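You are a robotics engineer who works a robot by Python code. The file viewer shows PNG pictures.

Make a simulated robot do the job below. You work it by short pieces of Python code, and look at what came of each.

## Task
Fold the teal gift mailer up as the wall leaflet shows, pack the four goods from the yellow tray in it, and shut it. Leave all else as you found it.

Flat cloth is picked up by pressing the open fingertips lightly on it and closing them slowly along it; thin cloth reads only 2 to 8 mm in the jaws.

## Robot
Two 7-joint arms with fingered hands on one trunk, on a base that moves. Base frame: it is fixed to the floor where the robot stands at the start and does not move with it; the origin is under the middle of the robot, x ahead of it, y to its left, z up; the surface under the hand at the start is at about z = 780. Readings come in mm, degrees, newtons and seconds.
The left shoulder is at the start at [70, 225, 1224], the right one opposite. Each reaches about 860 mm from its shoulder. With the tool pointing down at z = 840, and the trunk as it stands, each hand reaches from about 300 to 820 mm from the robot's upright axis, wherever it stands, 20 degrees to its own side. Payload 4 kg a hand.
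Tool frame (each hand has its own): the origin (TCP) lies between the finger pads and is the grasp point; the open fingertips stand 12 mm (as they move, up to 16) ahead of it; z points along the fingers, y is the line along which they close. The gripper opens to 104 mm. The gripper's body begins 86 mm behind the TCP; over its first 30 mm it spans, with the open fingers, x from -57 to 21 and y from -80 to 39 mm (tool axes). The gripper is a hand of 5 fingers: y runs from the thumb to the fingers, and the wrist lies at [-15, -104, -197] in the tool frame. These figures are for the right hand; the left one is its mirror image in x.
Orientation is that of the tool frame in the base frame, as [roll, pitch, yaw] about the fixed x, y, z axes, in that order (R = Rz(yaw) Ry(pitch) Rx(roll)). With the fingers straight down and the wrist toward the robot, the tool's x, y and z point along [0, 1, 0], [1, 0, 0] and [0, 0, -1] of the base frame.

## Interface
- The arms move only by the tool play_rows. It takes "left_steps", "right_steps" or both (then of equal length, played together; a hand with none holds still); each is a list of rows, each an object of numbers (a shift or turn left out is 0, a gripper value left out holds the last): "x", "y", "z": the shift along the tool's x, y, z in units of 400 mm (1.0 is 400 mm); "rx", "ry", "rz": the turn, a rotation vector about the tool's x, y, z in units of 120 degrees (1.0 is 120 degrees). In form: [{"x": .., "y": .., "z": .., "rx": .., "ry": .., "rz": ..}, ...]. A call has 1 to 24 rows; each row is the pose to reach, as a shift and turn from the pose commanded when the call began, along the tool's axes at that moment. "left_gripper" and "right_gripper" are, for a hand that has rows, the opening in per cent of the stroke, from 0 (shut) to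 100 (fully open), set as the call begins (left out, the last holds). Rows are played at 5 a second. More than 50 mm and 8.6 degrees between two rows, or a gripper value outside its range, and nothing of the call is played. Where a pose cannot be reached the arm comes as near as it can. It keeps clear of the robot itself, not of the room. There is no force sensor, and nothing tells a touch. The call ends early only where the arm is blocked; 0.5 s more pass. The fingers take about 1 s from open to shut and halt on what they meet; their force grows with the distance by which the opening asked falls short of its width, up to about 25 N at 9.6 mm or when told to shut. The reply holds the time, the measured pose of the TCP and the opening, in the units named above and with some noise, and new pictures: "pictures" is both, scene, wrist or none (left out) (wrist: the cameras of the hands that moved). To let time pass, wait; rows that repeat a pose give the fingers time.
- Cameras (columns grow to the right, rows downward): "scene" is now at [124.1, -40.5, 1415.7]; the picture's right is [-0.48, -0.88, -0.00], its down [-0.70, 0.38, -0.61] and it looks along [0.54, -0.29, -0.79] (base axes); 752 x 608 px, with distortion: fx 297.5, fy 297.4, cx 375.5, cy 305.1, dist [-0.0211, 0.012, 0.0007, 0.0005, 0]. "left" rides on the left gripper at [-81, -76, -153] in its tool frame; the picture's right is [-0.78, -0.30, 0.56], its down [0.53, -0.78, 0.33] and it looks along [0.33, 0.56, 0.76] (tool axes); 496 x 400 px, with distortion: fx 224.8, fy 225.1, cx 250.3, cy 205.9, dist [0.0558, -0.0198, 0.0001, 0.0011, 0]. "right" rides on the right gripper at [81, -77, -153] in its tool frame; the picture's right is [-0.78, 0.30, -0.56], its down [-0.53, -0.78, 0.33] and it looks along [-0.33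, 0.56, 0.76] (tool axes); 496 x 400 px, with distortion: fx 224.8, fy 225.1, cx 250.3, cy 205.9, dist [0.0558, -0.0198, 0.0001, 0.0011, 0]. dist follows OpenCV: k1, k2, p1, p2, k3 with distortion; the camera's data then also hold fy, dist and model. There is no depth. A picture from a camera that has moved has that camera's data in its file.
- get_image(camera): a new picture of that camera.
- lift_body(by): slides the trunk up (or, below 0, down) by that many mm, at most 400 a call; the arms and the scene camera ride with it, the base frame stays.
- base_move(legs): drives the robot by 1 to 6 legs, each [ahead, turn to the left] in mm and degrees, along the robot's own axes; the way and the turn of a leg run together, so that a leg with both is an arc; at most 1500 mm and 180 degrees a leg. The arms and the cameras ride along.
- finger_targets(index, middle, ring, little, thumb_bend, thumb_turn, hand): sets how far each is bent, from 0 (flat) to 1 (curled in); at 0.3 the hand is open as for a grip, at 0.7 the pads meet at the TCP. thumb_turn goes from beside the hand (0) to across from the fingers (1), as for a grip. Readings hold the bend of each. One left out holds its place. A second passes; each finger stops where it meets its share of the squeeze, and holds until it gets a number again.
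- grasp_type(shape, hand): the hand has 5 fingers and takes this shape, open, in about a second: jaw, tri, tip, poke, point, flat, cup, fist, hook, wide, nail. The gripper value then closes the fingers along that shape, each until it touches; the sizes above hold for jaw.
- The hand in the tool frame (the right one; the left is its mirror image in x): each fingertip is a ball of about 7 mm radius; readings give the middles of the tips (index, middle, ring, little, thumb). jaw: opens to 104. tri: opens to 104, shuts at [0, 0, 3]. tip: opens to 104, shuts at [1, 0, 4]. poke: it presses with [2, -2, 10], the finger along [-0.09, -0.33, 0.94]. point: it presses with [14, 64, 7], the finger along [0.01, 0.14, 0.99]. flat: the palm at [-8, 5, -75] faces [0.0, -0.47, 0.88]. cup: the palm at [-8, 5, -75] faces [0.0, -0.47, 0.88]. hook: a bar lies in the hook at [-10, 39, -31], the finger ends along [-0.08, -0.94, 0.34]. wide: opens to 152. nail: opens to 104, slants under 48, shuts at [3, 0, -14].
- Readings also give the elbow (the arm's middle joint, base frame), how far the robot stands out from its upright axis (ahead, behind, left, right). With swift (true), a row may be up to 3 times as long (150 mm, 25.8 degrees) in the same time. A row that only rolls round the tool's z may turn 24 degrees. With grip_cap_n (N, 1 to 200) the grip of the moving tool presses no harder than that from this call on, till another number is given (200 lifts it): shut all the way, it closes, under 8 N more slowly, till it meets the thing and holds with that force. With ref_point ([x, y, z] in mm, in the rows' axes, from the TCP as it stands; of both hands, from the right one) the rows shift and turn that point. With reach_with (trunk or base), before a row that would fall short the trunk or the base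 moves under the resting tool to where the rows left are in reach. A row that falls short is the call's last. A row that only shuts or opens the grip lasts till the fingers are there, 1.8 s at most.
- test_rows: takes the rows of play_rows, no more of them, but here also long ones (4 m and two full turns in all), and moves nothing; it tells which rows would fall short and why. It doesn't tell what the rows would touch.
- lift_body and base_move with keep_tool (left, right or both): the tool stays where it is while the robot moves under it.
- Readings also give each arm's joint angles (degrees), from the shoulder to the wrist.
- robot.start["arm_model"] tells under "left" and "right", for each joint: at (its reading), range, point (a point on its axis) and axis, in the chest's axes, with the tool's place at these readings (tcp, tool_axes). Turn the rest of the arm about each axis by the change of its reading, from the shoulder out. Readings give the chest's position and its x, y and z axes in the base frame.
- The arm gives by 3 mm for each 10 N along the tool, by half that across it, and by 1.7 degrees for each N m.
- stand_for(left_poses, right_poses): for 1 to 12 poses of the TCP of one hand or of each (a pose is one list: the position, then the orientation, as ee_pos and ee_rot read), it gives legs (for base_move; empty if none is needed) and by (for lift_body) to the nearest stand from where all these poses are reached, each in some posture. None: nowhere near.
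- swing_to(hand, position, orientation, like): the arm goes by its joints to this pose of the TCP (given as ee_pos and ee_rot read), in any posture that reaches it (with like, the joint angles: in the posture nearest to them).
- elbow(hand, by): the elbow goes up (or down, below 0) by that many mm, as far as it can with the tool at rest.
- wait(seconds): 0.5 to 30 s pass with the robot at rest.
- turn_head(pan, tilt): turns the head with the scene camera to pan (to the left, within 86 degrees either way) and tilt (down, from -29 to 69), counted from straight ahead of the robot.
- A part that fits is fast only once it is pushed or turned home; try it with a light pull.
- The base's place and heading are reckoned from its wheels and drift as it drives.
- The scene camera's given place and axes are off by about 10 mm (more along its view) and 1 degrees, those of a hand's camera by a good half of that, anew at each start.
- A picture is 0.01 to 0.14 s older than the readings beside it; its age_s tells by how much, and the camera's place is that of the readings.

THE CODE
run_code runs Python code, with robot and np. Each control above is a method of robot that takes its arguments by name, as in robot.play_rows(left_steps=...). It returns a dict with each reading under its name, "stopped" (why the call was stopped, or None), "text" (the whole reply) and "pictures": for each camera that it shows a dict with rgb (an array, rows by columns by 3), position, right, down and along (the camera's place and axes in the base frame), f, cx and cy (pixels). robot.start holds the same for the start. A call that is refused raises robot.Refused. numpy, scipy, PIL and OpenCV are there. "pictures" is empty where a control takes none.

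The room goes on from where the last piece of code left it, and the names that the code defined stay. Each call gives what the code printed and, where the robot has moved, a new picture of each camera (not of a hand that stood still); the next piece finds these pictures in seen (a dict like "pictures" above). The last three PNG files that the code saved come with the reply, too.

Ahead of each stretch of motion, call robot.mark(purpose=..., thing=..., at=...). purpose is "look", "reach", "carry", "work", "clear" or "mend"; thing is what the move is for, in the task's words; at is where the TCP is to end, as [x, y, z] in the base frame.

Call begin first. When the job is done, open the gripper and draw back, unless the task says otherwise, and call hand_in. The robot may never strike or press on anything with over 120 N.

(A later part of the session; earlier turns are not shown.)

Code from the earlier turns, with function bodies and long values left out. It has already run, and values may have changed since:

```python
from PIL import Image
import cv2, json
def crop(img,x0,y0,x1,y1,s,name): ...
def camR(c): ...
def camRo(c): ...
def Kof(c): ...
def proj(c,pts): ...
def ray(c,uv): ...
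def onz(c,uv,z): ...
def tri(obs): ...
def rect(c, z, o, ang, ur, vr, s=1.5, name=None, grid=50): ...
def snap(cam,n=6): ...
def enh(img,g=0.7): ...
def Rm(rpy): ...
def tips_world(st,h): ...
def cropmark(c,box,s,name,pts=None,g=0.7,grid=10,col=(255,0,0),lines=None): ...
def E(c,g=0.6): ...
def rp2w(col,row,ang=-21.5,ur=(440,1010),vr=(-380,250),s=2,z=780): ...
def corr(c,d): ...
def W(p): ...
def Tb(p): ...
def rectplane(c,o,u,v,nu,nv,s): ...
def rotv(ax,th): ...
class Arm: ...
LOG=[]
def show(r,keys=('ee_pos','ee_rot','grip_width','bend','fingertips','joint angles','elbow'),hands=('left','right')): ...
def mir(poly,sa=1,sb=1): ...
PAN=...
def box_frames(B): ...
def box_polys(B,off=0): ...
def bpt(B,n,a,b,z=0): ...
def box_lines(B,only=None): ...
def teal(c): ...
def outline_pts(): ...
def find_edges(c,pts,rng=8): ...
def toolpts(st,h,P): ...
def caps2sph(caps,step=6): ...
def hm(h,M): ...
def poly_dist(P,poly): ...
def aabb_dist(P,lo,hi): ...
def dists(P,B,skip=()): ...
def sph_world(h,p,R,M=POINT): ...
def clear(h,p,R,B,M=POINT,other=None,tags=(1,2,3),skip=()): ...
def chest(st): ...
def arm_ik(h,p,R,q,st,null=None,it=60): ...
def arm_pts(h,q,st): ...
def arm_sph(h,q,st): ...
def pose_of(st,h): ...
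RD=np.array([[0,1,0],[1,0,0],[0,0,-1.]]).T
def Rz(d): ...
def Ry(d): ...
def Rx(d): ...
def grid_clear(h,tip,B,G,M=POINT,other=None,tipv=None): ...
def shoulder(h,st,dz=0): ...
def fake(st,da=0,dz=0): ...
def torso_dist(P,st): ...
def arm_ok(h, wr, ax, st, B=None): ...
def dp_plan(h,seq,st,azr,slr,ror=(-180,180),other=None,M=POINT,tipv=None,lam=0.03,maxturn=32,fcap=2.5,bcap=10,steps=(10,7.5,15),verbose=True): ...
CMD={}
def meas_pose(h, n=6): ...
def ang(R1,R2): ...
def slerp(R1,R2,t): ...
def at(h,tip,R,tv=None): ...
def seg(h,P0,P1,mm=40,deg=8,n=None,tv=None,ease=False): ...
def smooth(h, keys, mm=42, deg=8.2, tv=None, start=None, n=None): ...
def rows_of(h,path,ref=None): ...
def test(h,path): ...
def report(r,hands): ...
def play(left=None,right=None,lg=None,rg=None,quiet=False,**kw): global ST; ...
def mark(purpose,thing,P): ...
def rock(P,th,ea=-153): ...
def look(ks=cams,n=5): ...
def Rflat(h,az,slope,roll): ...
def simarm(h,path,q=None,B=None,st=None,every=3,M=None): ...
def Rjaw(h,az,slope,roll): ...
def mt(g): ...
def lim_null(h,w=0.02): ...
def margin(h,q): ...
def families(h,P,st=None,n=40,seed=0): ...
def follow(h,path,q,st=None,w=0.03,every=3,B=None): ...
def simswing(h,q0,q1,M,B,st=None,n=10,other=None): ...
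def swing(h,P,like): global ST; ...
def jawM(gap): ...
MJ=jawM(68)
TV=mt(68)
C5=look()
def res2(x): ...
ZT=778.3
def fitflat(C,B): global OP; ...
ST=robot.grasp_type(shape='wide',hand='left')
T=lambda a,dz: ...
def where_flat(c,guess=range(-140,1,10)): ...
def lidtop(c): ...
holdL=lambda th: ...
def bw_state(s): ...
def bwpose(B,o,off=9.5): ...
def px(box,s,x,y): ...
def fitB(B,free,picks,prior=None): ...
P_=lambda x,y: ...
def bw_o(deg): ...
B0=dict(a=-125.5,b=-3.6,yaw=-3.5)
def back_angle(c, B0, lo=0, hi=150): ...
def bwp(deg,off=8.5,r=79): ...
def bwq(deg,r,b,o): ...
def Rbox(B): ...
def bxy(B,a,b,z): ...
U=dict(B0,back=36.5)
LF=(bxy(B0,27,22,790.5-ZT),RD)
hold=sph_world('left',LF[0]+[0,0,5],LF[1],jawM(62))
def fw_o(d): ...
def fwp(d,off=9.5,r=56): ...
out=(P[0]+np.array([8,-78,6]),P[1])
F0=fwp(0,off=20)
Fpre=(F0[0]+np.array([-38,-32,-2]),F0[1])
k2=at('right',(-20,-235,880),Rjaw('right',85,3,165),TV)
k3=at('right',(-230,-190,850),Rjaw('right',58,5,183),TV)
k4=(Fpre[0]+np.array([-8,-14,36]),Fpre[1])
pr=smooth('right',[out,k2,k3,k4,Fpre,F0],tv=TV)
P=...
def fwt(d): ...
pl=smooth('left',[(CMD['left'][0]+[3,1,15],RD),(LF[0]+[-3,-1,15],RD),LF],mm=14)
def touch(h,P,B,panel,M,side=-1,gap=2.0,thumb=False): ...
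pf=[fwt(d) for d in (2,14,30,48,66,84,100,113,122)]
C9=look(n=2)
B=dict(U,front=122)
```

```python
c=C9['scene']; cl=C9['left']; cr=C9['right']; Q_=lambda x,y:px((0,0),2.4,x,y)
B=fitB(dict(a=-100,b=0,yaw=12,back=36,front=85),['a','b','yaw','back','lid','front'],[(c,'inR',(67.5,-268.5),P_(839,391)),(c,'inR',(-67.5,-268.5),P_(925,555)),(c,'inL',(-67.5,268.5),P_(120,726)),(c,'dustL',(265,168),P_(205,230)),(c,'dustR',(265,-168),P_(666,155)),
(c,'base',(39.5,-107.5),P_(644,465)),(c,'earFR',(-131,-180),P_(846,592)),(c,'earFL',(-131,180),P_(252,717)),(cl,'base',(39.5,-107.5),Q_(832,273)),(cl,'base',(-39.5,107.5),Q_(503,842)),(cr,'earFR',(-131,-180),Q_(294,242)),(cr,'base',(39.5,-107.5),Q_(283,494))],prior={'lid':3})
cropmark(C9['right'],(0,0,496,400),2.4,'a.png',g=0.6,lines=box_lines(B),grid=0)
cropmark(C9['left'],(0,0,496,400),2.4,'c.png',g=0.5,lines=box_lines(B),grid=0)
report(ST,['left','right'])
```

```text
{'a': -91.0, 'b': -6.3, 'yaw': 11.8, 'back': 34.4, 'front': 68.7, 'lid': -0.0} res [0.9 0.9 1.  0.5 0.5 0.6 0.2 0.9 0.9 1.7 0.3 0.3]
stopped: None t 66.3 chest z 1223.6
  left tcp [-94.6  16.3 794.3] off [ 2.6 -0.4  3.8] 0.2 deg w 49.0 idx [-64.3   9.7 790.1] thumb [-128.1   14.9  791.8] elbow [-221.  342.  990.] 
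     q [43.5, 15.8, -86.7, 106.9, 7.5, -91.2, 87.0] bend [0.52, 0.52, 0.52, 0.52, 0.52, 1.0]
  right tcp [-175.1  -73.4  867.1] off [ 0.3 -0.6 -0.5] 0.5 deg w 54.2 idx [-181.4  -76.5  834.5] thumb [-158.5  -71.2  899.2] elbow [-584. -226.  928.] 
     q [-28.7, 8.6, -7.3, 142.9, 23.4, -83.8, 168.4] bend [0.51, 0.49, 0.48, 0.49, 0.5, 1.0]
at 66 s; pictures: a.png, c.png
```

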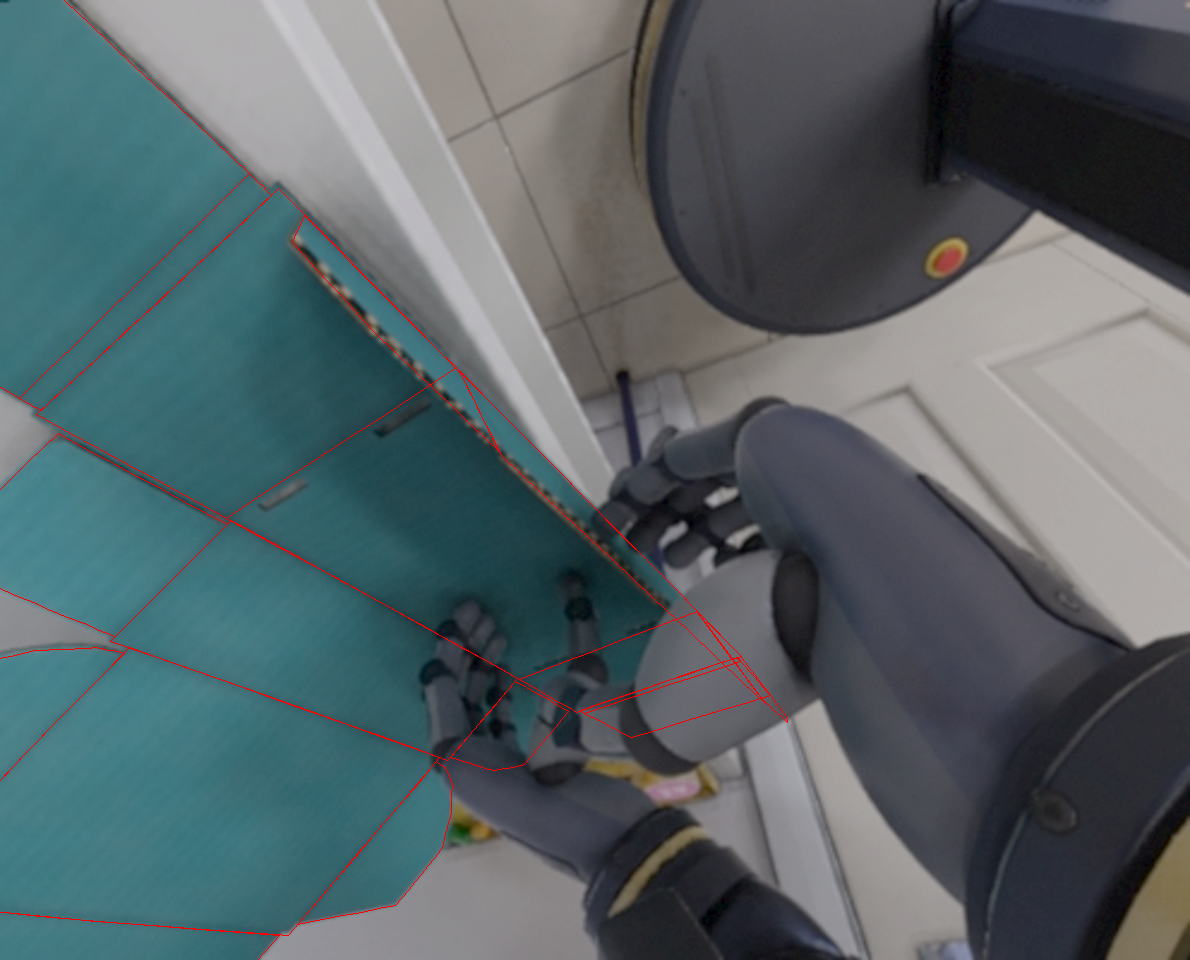

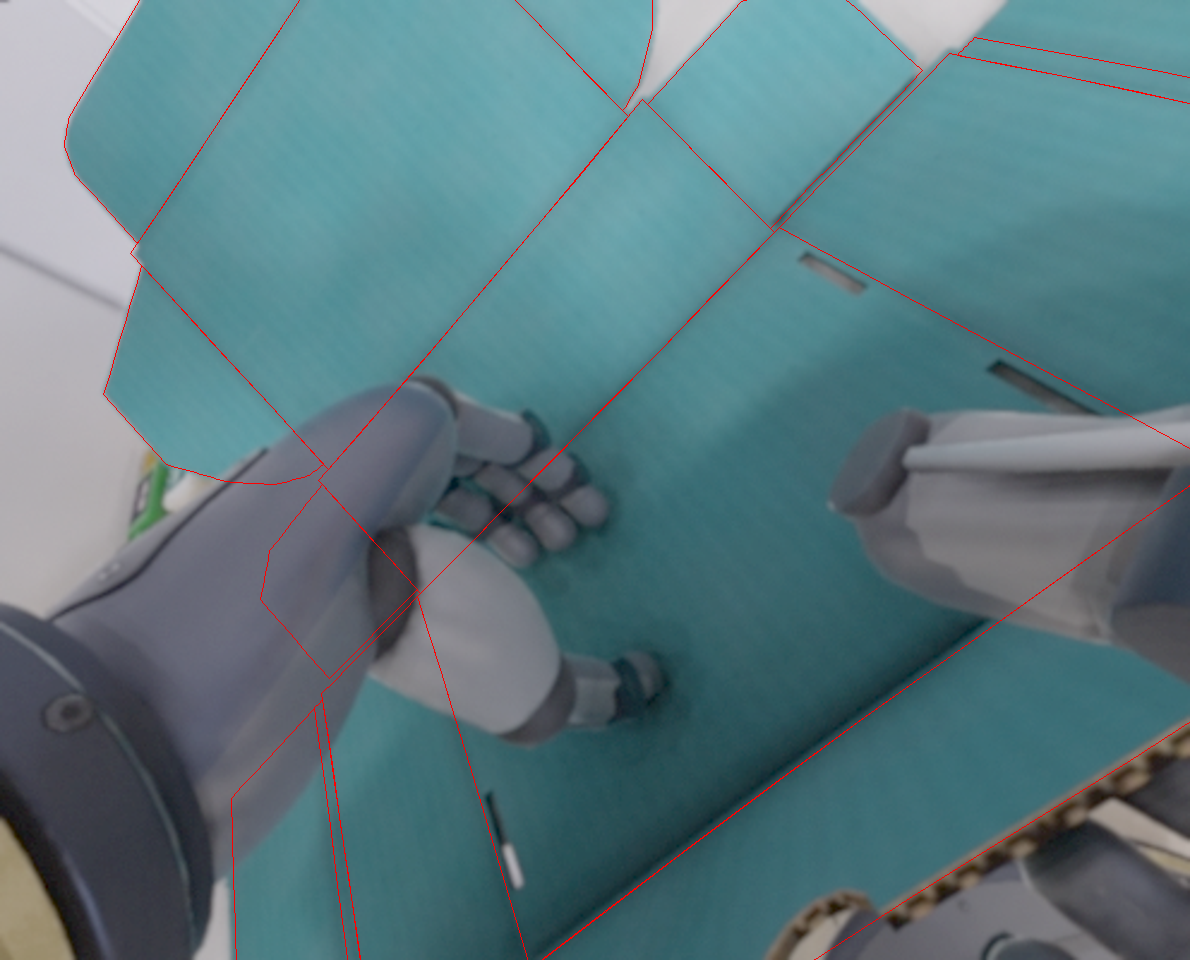

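```python
Ca=look(n=4)
r=robot.wait(seconds=4); ST=r; report(r,['left','right'])
Cb=look(n=4)
def shift_at(ca,cb,u,v,w=10):
    g=lambda c:cv2.GaussianBlur(np.asarray(c['rgb'],np.float32).mean(2),(0,0),1)
    a=g(ca); b=g(cb); gy,gx=np.gradient((a+b)/2); sl=(slice(int(v-w),int(v+w)),slice(int(u-w),int(u+w)))
    A=np.c_[gx[sl].ravel(),gy[sl].ravel(),np.ones(gx[sl].size),a[sl].ravel()]; y=-(b-a)[sl].ravel()
    return np.linalg.solve(A.T@A+np.diag([20,20,0,0]),A.T@y)[:2].round(2)
for nm,k,u,v in [('front edge L','left',430,345),('notch','left',345,378),('r thumb','left',360,195),('slot','left',346,113),('tuck','left',32,58),('dust','left',48,163),('earFR','right',125,102),('slotR','right',118,205),('tuckS','scene',405,204),('tuckS2','scene',338,214)]:
    print(nm,shift_at(Ca[k],Cb[k],u,v),shift_at(C9[k],Ca[k],u,v))
```

```text
stopped: None t 70.3 chest z 1223.7
  left tcp [-97.3  16.6 794.6] off [-0.1 -0.1  4.1] 0.3 deg w 46.6 idx [-67.2  10.5 790.7] thumb [-129.3   15.8  791.5] elbow [-220.  343.  990.] 
     q [43.4, 15.9, -87.0, 107.2, 7.1, -91.2, 87.1] bend [0.52, 0.52, 0.52, 0.52, 0.53, 1.0]
  right tcp [-175.1  -73.   867.1] off [ 0.3 -0.1 -0.5] 0.3 deg w 55.3 idx [-182.3  -77.   831.9] thumb [-158.5  -70.7  899.3] elbow [-582. -226.  927.] 
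     q [-28.7, 8.6, -7.2, 142.8, 23.4, -83.6, 168.2] bend [0.48, 0.49, 0.48, 0.49, 0.5, 1.0]
front edge L [1.01 0.17] [ 0.02 -0.01]
notch [ 2.81 -1.64] [-0.01  0.  ]
r thumb [-2.35  3.83] [ 0.03 -0.05]
slot [-0.61  1.2 ] [0.03 0.02]
tuck [1.04 7.6 ] [ 0.   -0.01]
dust [-0.14  4.49] [0.01 0.02]
earFR [-2.04 -2.41] [-0.01  0.01]
slotR [-0.98  2.25] [-0.02  0.  ]
tuckS [-4.1  -0.44] [ 0.01 -0.  ]
tuckS2 [-3.47 -0.09] [ 0.03 -0.02]
at 70 s; pictures: scene
```

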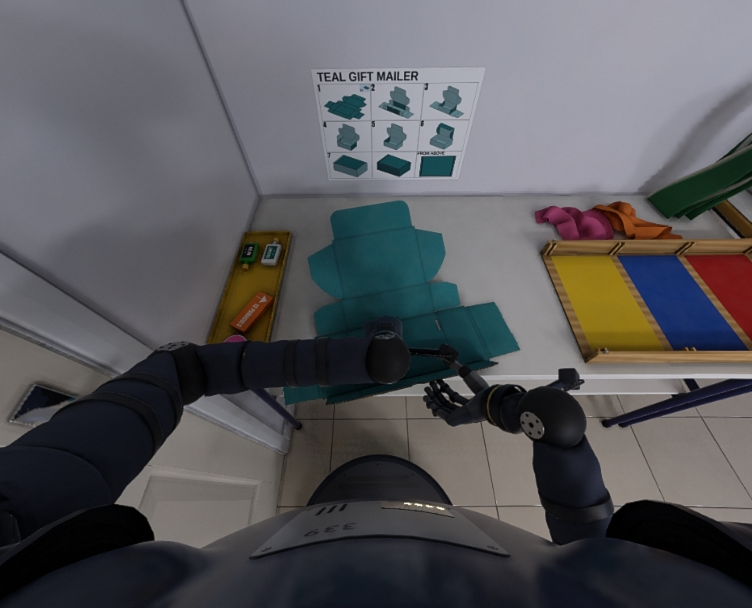

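```python
U=dict(a=-88,b=-6.5,yaw=14,back=34.5)
def fw_o(d): return (42,np.interp(d,[0,70],[5,18]),190)
def fwp(d,off=9.5,r=58): return at('right',bpt(dict(U,front=d),'front',-74.5-r,-44,-off),Rjaw('right',*fw_o(d)),TV)
print((fwt(65)[0]-CMD['right'][0]))
print([clear('right',*fwt(d),dict(U,front=d),MJ,tags=(0,1,2,3),skip=('front',))[0] for d in (50,35,20,10)])
pf=smooth('right',[fwt(d) for d in (50,35,20)],mm=12,tv=TV)
mark('clear','teal gift mailer',pf[-1])
r=play(right=pf)
C9=look(n=2)
B=dict(U,front=20)
cropmark(C9['right'],(0,0,496,400),2.4,'a.png',g=0.6,lines=box_lines(B),grid=0)
cropmark(C9['scene'],(250,190,600,460),3.4,'b.png',g=0.6,lines=box_lines(B),grid=0)
```

```text
[  3.83 -12.41 -11.03]
[(37.2, 'earFR', 1), (31.9, 'earFR', 1), (28.1, 'earFR', 1), (27.3, 'earFR', 1)]
stopped: None t 72.0 chest z 1223.7
  right tcp [-193.4  -92.5  823.8] off [0.2 0.5 1. ] 0.4 deg w 55.4 idx [-194.2  -94.1  787.6] thumb [-182.8  -91.1  858.5] elbow [-633. -253.  962.] 
     q [-39.4, 12.5, 1.6, 132.5, 44.0, -60.9, 142.6] bend [0.49, 0.49, 0.48, 0.49, 0.5, 1.0]
at 72 s; pictures: scene, right, a.png, b.png
```

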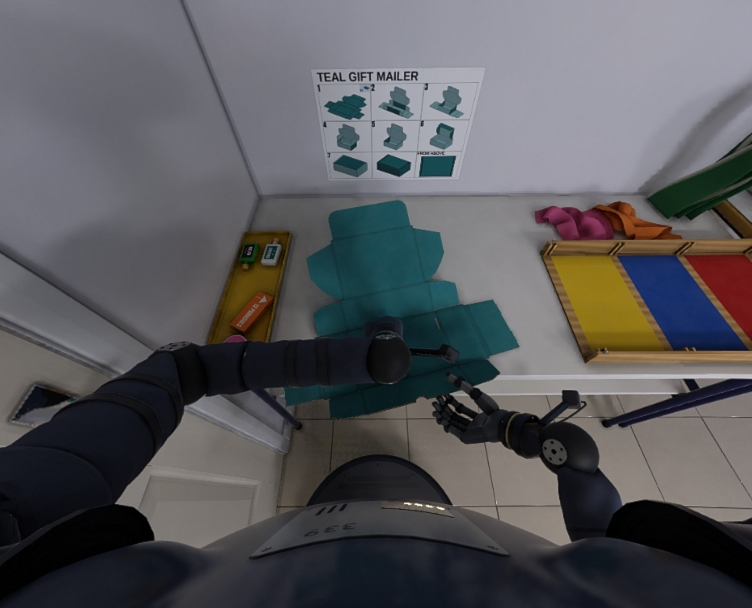

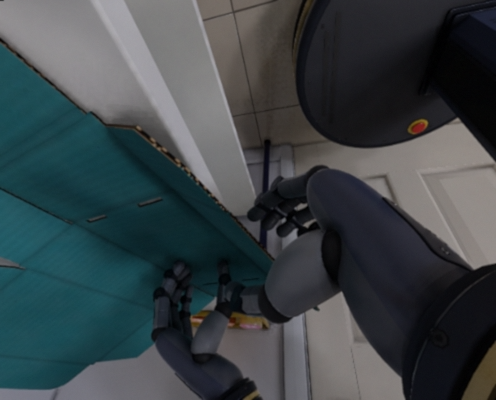

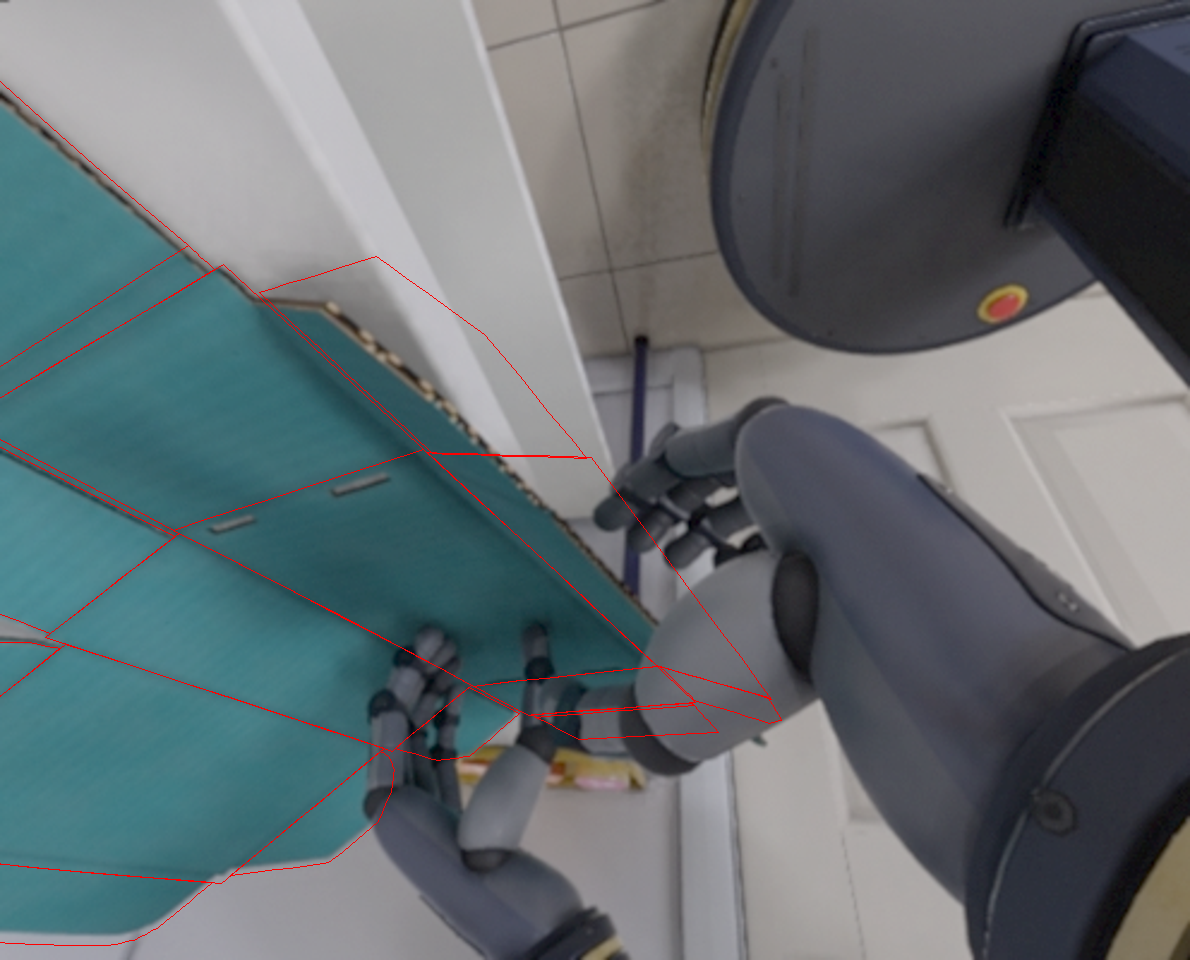

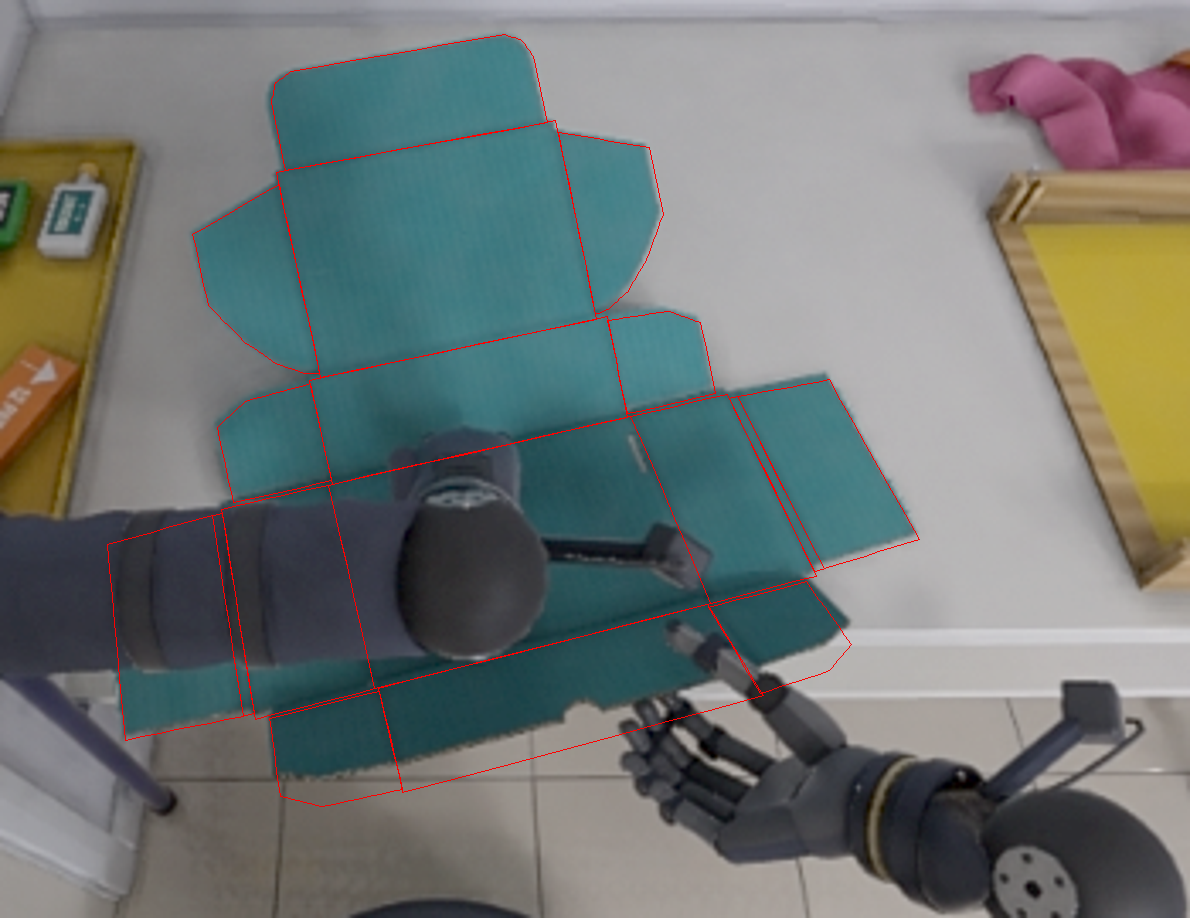

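```python
c=C9['scene']; cr=C9['right']
B=fitB(dict(U,front=45),['a','b','yaw','back','front'],[(c,'inR',(67.5,-268.5),P_(827,373)),(c,'inR',(-67.5,-268.5),P_(918,535)),(c,'inL',(-67.5,268.5),P_(124,736)),(c,'dustL',(265,168),P_(191,233)),(c,'dustR',(265,-168),P_(650,145)),
(c,'base',(39.5,-107.5),P_(636,452)),(c,'earFR',(-131,-180),P_(849,621)),(c,'earFL',(-131,180),P_(276,776)),(c,'front',(-139,0),P_(582,702)),(cr,'earFR',(-131,-180),Q_(329,306)),(cr,'base',(39.5,-107.5),Q_(233,525)),(cr,'base',(-39.5,-107.5),Q_(360,485))])
```

```text
{'a': -85.1, 'b': -4.9, 'yaw': 14.1, 'back': 35.8, 'front': 33.3} res [1.  0.7 0.1 0.6 0.8 1.  1.  0.7 1.9 0.5 0.8 0.7]
at 72 s; pictures: none, as the robot has not moved
```

```python
ims=[cropmark(cc,(235,155,325,245),6,None,g=0.45,grid=10) for cc in (Ca['right'],Cb['right'],C9['right'],C5['right'])]
o=Image.new('RGB',(1080,1080))
for i,im in enumerate(ims): o.paste(im,((i%2)*540,(i//2)*540))
o.save('a.png')
import re
for t in LOG[-8:]:
    print(re.findall(r'time_s: \S+',t),re.findall(r'right_fingertips: .*',t))
```

```text
['time_s: 51.2'] ['right_fingertips: [[5.2, 34.7, 3.7], [-11.6, 35.7, 4.2], [-28.0, 36.1, -0.2], [-42.2, 38.0, -12.1], [0.0, -34.7, 2.2]]']
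['time_s: 54.3'] ['right_fingertips: [[5.9, 33.3, 4.3], [-11.6, 35.7, 4.2], [-28.0, 36.1, -0.2], [-42.2, 38.0, -12.1], [-0.1, -36.6, 2.2]]']
['time_s: 57.0'] ['right_fingertips: [[6.0, 35.0, 3.8], [-11.6, 35.7, 4.2], [-28.0, 36.1, -0.2], [-42.2, 38.0, -12.1], [-0.1, -36.6, 2.2]]']
['time_s: 58.3'] ['right_fingertips: [[6.0, 35.0, 3.8], [-11.6, 35.7, 4.2], [-28.0, 36.1, -0.2], [-42.2, 38.0, -12.1], [-0.1, -36.6, 2.2]]']
['time_s: 60.0'] ['right_fingertips: [[6.0, 35.0, 3.8], [-11.6, 35.7, 4.2], [-28.0, 36.1, -0.2], [-42.2, 38.0, -12.1], [-0.1, -36.6, 2.2]]']
['time_s: 64.1'] ['right_fingertips: [[6.0, 35.0, 3.8], [-11.6, 35.7, 4.2], [-28.0, 36.1, -0.2], [-42.2, 38.0, -12.1], [-0.1, -36.6, 2.2]]']
['time_s: 66.3'] ['right_fingertips: [[5.9, 32.5, 4.3], [-11.6, 35.7, 4.2], [-28.0, 36.1, -0.2], [-41.9, 36.9, -11.8], [0.0, -36.1, 3.5]]']
['time_s: 72.0'] ['right_fingertips: [[6.6, 35.4, 3.8], [-11.6, 35.7, 4.2], [-28.0, 36.1, -0.2], [-42.3, 37.7, -11.6], [0.0, -36.1, 3.5]]']
at 72 s; pictures: a.png
```

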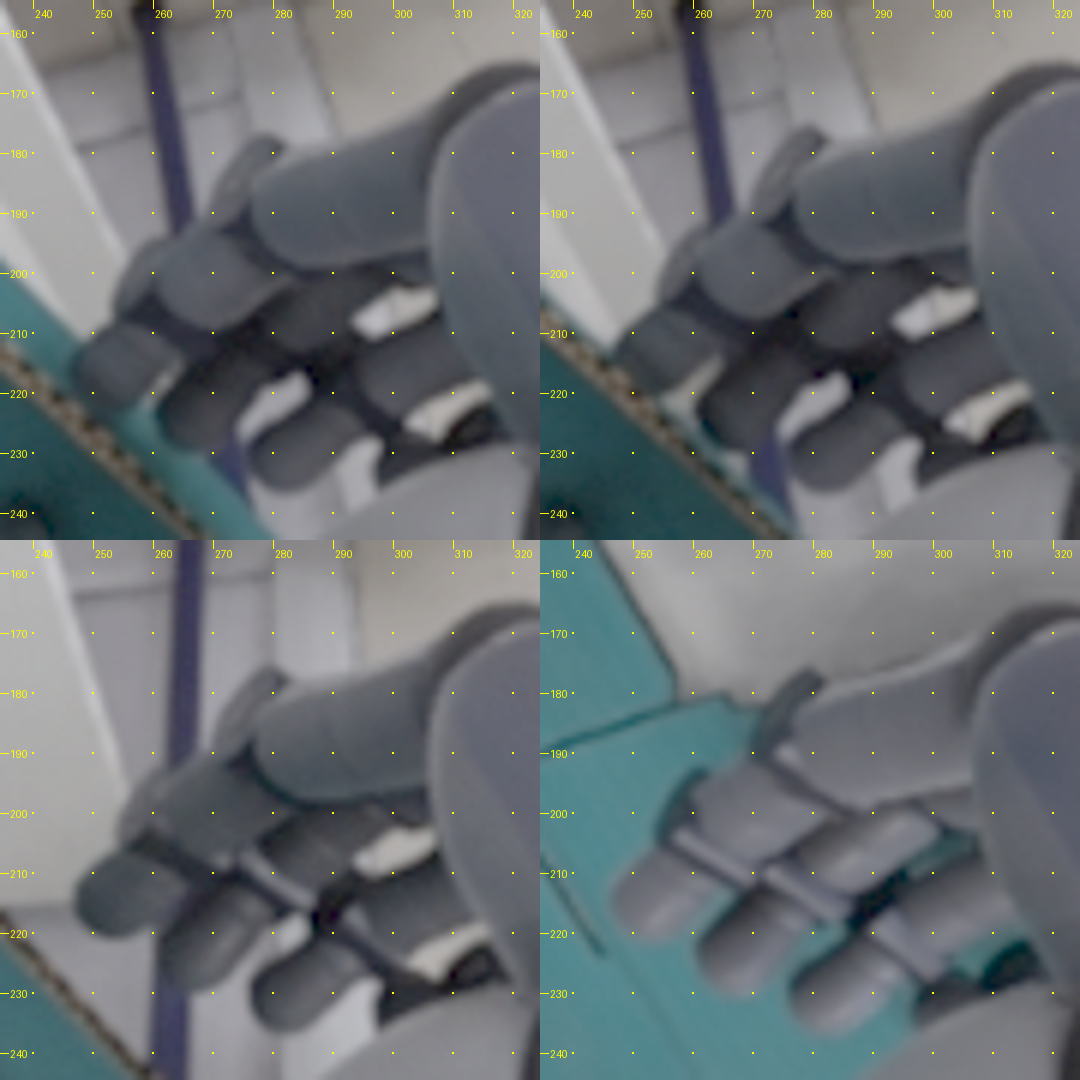

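```python
U=dict(a=-85.1,b=-4.9,yaw=14.1,back=35.8)
LF=(bxy(U,28,12,785-ZT),RD)
print([clear('left',LF[0]+[0,0,9.5],LF[1],dict(U,front=f),jawM(62),skip=('base','table'))[:2] for f in (120,125,130)])
q,_=follow('left',smooth('left',[LF]),np.array(ST['left_joint angles']),every=5)
hold=np.vstack([sph_world('left',LF[0]+[0,0,9.5],LF[1],jawM(62)),arm_sph('left',q,ST)])
for g in (68,30):
    seq=[(B,bpt(B,'front',-74.5-58,-22,-11)) for B in [dict(U,front=f) for f in (33,55,80,105,125)]]
    pp=dp_plan('right',seq,ST,(10,90),(-15,45),ror=(100,220),other=hold,M=jawM(g),tipv=mt(g),steps=(10,7.5,10))
```

```text
[[(9.9, 'back', 1), (10.6, 'front', 2)], [(5.7, 'front', 2), (9.9, 'back', 1)], [(2.2, 'front', 1), (9.9, 'back', 1)]]
   0 [ 44.  15. -86. 103.   8. -89.  86.] err 0.0 elbow [-222.  338.  991.] (1, 'handle')
   1 [ 44.  14. -84. 100.   9. -86.  84.] err 0.0 elbow [-219.  334.  993.] (5, 'handle')
cost 0.0
   [ 20.   0. 200.] finger 13.2 body 52.7 arm 15 sw 20 [-205.  -58.  801.]
   [ 20.   0. 200.] finger 16.7 body 56.5 arm 20 sw 20 [-193.  -55.  820.]
   [ 20.   0. 200.] finger 14.2 body 43.4 arm 31 sw 70 [-172.  -49.  834.]
   [ 20.   0. 200.] finger 8.9 body 22.4 arm 45 sw 40 [-148.  -43.  838.]
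   [ 20.   0. 200.] finger 4.6 body 15.5 arm 58 sw 40 [-128.  -38.  833.]
cost 0.0
   [ 10.   22.5 210. ] finger 5.4 body 35.8 arm 23 sw 30 [-205.  -58.  801.]
   [ 10.   22.5 210. ] finger 8.3 body 39.4 arm 26 sw 50 [-193.  -55.  820.]
   [ 10.   22.5 210. ] finger 14.0 body 40.6 arm 26 sw 50 [-172.  -49.  834.]
   [ 10.   22.5 210. ] finger 13.3 body 22.9 arm 38 sw 110 [-148.  -43.  838.]
   [ 10.   22.5 210. ] finger 8.7 body 12.1 arm 55 sw 110 [-128.  -38.  833.]
at 72 s; pictures: none, as the robot has not moved
```

```python
def fw_o(d): return (np.interp(d,[33,125],[30,22]),np.interp(d,[33,125],[3,2]),np.interp(d,[33,125],[188,185]))
def fwp(d,off=9.5,r=58): return at('right',bpt(dict(U,front=d),'front',-74.5-r,-12,-off),Rjaw('right',*fw_o(d)),TV)
pre=smooth('right',[fwp(22,off=12)],mm=20,tv=TV)
pf=[fwt(d) for d in (32,44,58,73,88,102,114,122,126)]
for d in (32,73,102,126): print(d,clear('right',*fwt(d),dict(U,front=d),MJ,other=hold))
print([clear('right',*P,dict(U,front=33),MJ,tags=(0,1,2,3))[0] for P in pre])
follow('right',pre+pf,np.array(ST['right_joint angles']))
print(test('right',pre+pf))
```

```text
32 [(10.8, 'front', 1), (51.2, 'table', 1), (55.3, 'base', 1)]
73 [(15.0, 'front', 1), (32.8, 'other', 1), (48.3, 'base', 1)]
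102 [(12.3, 'front', 1), (13.7, 'other', 1), (40.9, 'base', 1)]
126 [(6.0, 'front', 1), (14.8, 'other', 1), (27.9, 'base', 1)]
[(14.0, 'front', 0), (14.2, 'front', 0), (14.6, 'front', 0)]
   0 [-42.   6.   1. 133.  40. -58. 140.] err 0.0 elbow [-651. -212.  967.] (12, 'torso')
   3 [-48.  -6.  -2. 134.  34. -50. 136.] err 0.0 elbow [-675. -146.  988.] (-27, 'torso')
   6 [-45. -11.  -4. 138.  24. -54. 141.] err 0.0 elbow [-661. -116.  982.] (-56, 'torso')
   9 [-39. -14.  -7. 136.  14. -55. 147.] err 0.0 elbow [-629.  -94.  962.] (-81, 'torso')
   11 [-37. -15.  -8. 134.  12. -54. 148.] err 0.0 elbow [-620.  -92.  957.] (-85, 'torso')
every row is in reach
at 72 s; pictures: scene
```

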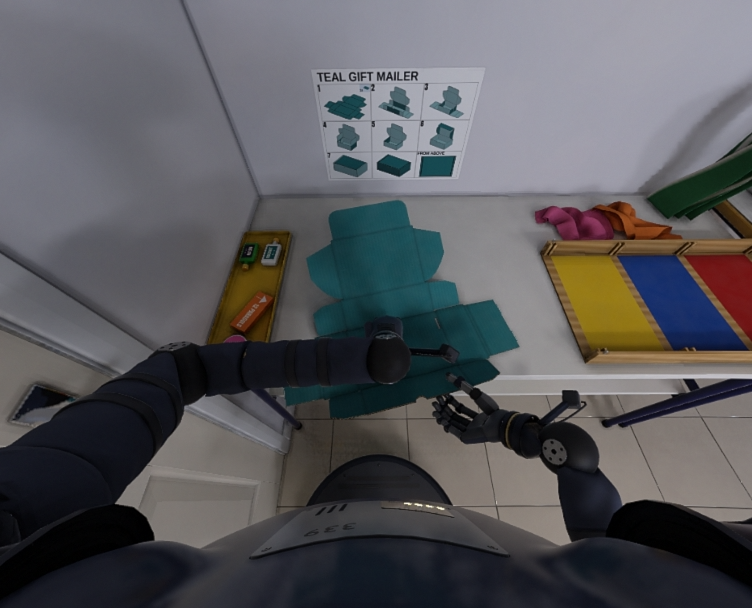

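```python
LF=(bxy(U,28,10,786-ZT),RD)
mark('mend','teal gift mailer',fwt(126))
p=CMD['left'][0]
pl=[(p+[1,0,12],RD),((p+LF[0])/2+[0,0,18],RD),(LF[0]+[0,0,16],RD),(LF[0]+[0,0,6],RD),LF]
r=play(left=pl,right=pre+[pre[-1]]*(5-len(pre))+pf)
C9=look(n=1)
B=dict(U,front=126)
cropmark(C9['right'],(0,0,496,400),2.4,'a.png',g=0.6,lines=box_lines(B),grid=0)
cropmark(C9['scene'],(250,190,600,460),3.4,'b.png',g=0.6,lines=box_lines(B),grid=0)
cropmark(C9['left'],(0,0,496,400),2.4,'c.png',g=0.5,lines=box_lines(B),grid=0)
print(r['right_fingertips'])
```

```text
stopped: None t 75.3 chest z 1223.3
  left tcp [-59.2  11.7 795.7] off [1.2 0.1 9.7] 0.6 deg w 46.2 idx [-29.1   5.4 791.8] thumb [-89.7  11.7 792.8] elbow [-217.  335.  996.] 
     q [45.3, 14.4, -84.3, 100.8, 9.6, -86.8, 83.8] bend [0.53, 0.51, 0.52, 0.52, 0.52, 1.0]
  right tcp [-130.7  -42.9  867.9] off [-2.   0.   1.4] 0.3 deg w 53.0 idx [-126.9  -45.2  837. ] thumb [-125.1  -44.2  903.7] elbow [-617. -165.  940.] 
     q [-34.4, -1.5, -14.6, 134.2, 6.7, -52.0, 166.0] bend [0.51, 0.48, 0.48, 0.49, 0.5, 1.0]
[[6.4, 30.3, 3.7], [-11.6, 35.7, 4.2], [-28.0, 36.1, -0.2], [-42.3, 37.7, -11.6], [0.0, -36.1, 3.5]]
at 75 s; pictures: scene, right, left, a.png, b.png, c.png
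```

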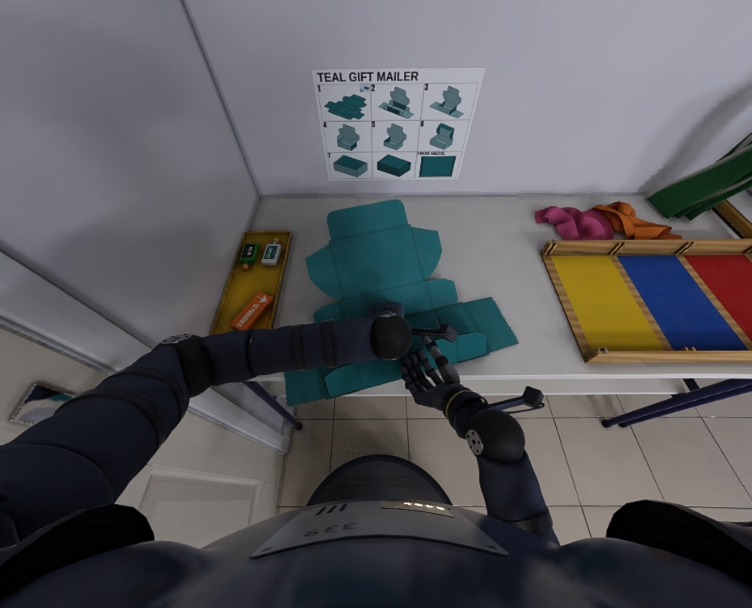

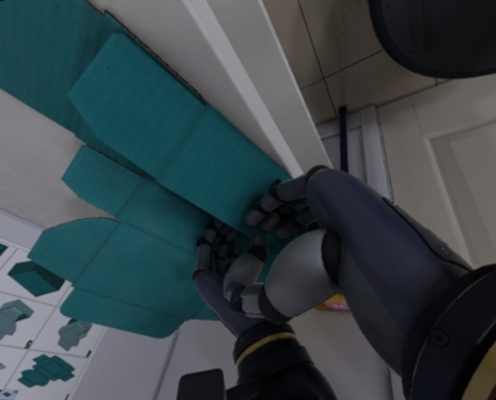

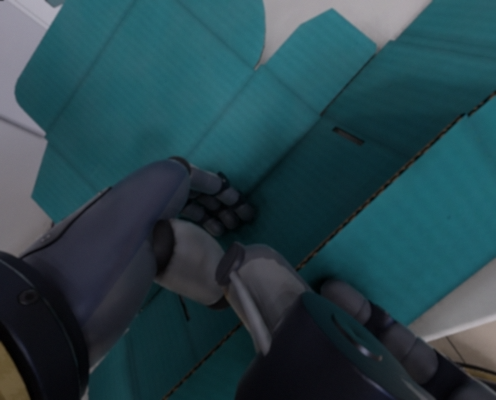

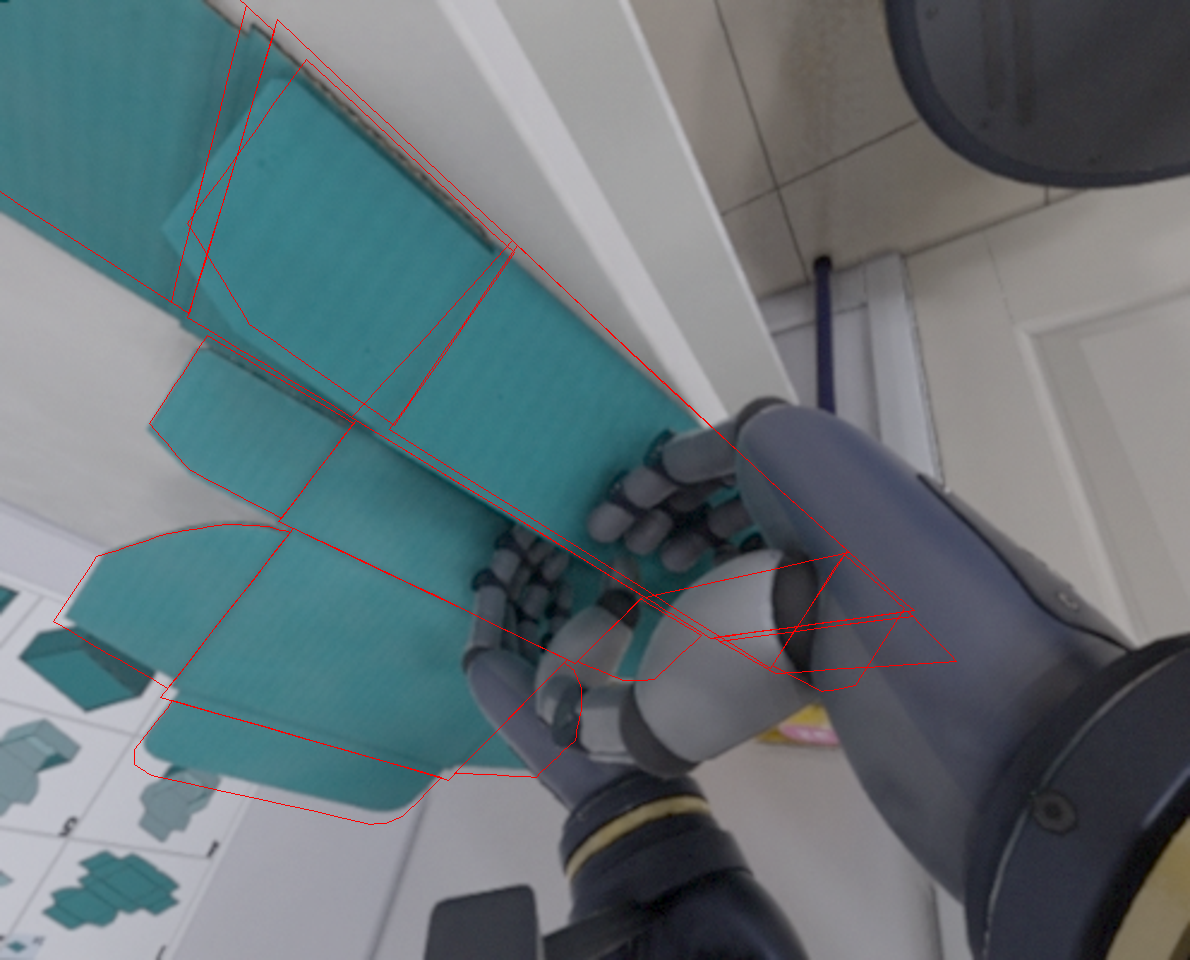

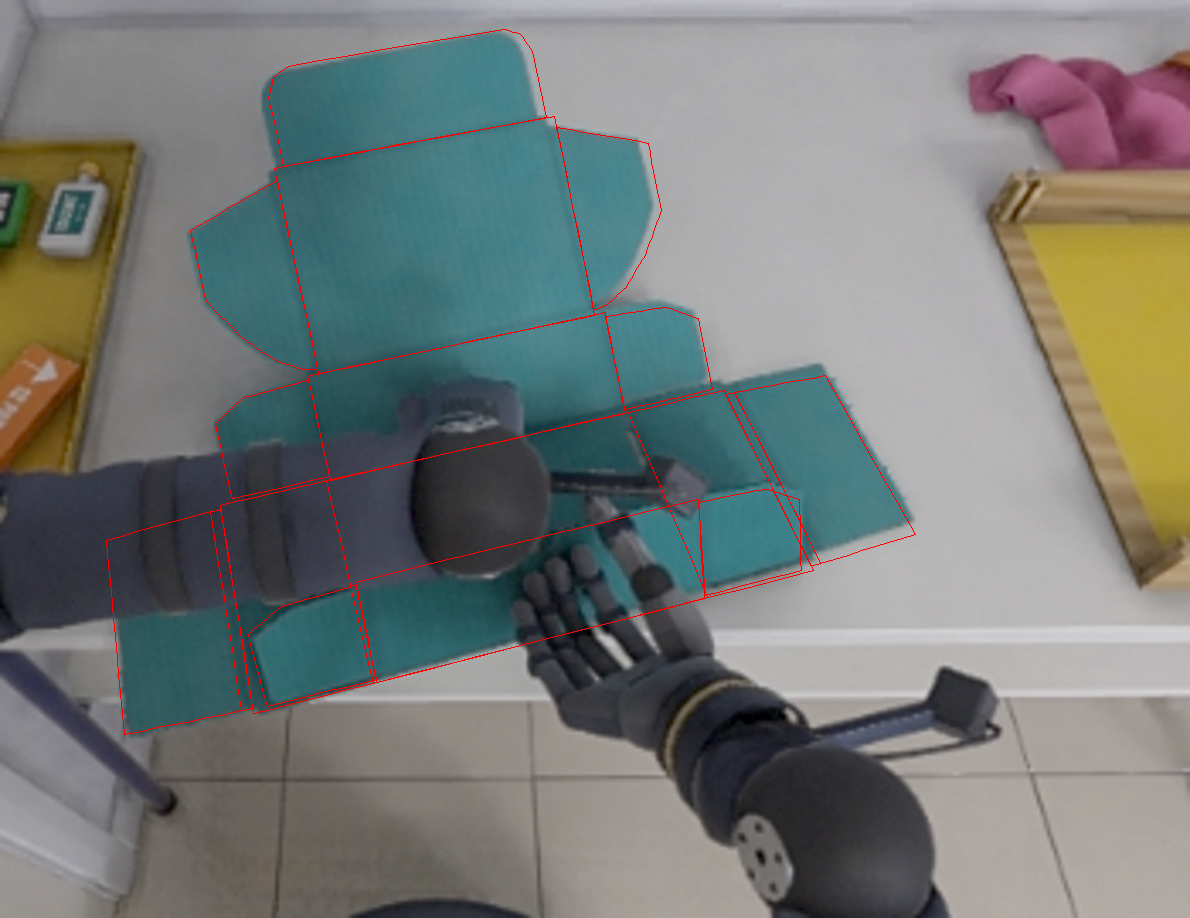

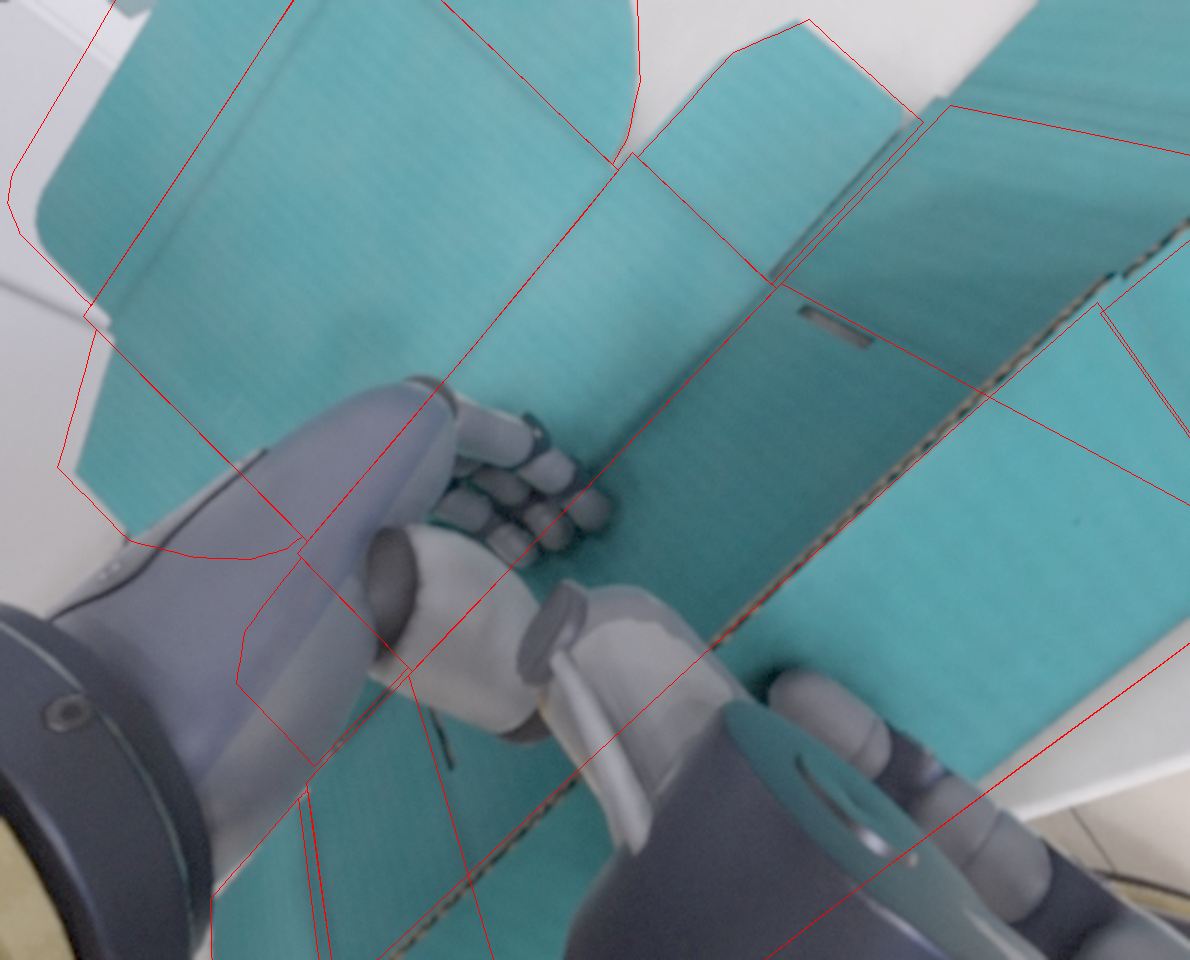

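```python
U=dict(a=-82.5,b=-4.5,yaw=14.7,back=34)
pf=[fwt(d) for d in (116,102,86,70,56,48)]
mark('clear','teal gift mailer',pf[-1])
r=play(right=pf)
C9=look(n=2)
B=dict(U,front=70)
cropmark(C9['right'],(0,0,496,400),2.4,'a.png',g=0.6,lines=box_lines(B),grid=0)
cropmark(C9['scene'],(250,190,600,460),3.4,'b.png',g=0.6,lines=box_lines(B),grid=0)
print(r['right_fingertips'])
```

```text
stopped: None t 77.0 chest z 1225.0
  right tcp [-191.   -61.7  848.3] off [ 1.  -0.1  1.3] 0.3 deg w 55.5 idx [-188.1  -62.1  812.6] thumb [-185.4  -64.1  884. ] elbow [-655. -245.  980.] 
     q [-44.6, 12.0, -11.9, 136.3, 19.8, -42.8, 163.5] bend [0.48, 0.48, 0.48, 0.49, 0.5, 1.0]
[[6.2, 35.0, 4.0], [-11.6, 35.7, 4.2], [-28.0, 36.1, -0.2], [-42.3, 37.7, -11.6], [0.2, -36.2, 2.1]]
at 77 s; pictures: scene, right, a.png, b.png
```

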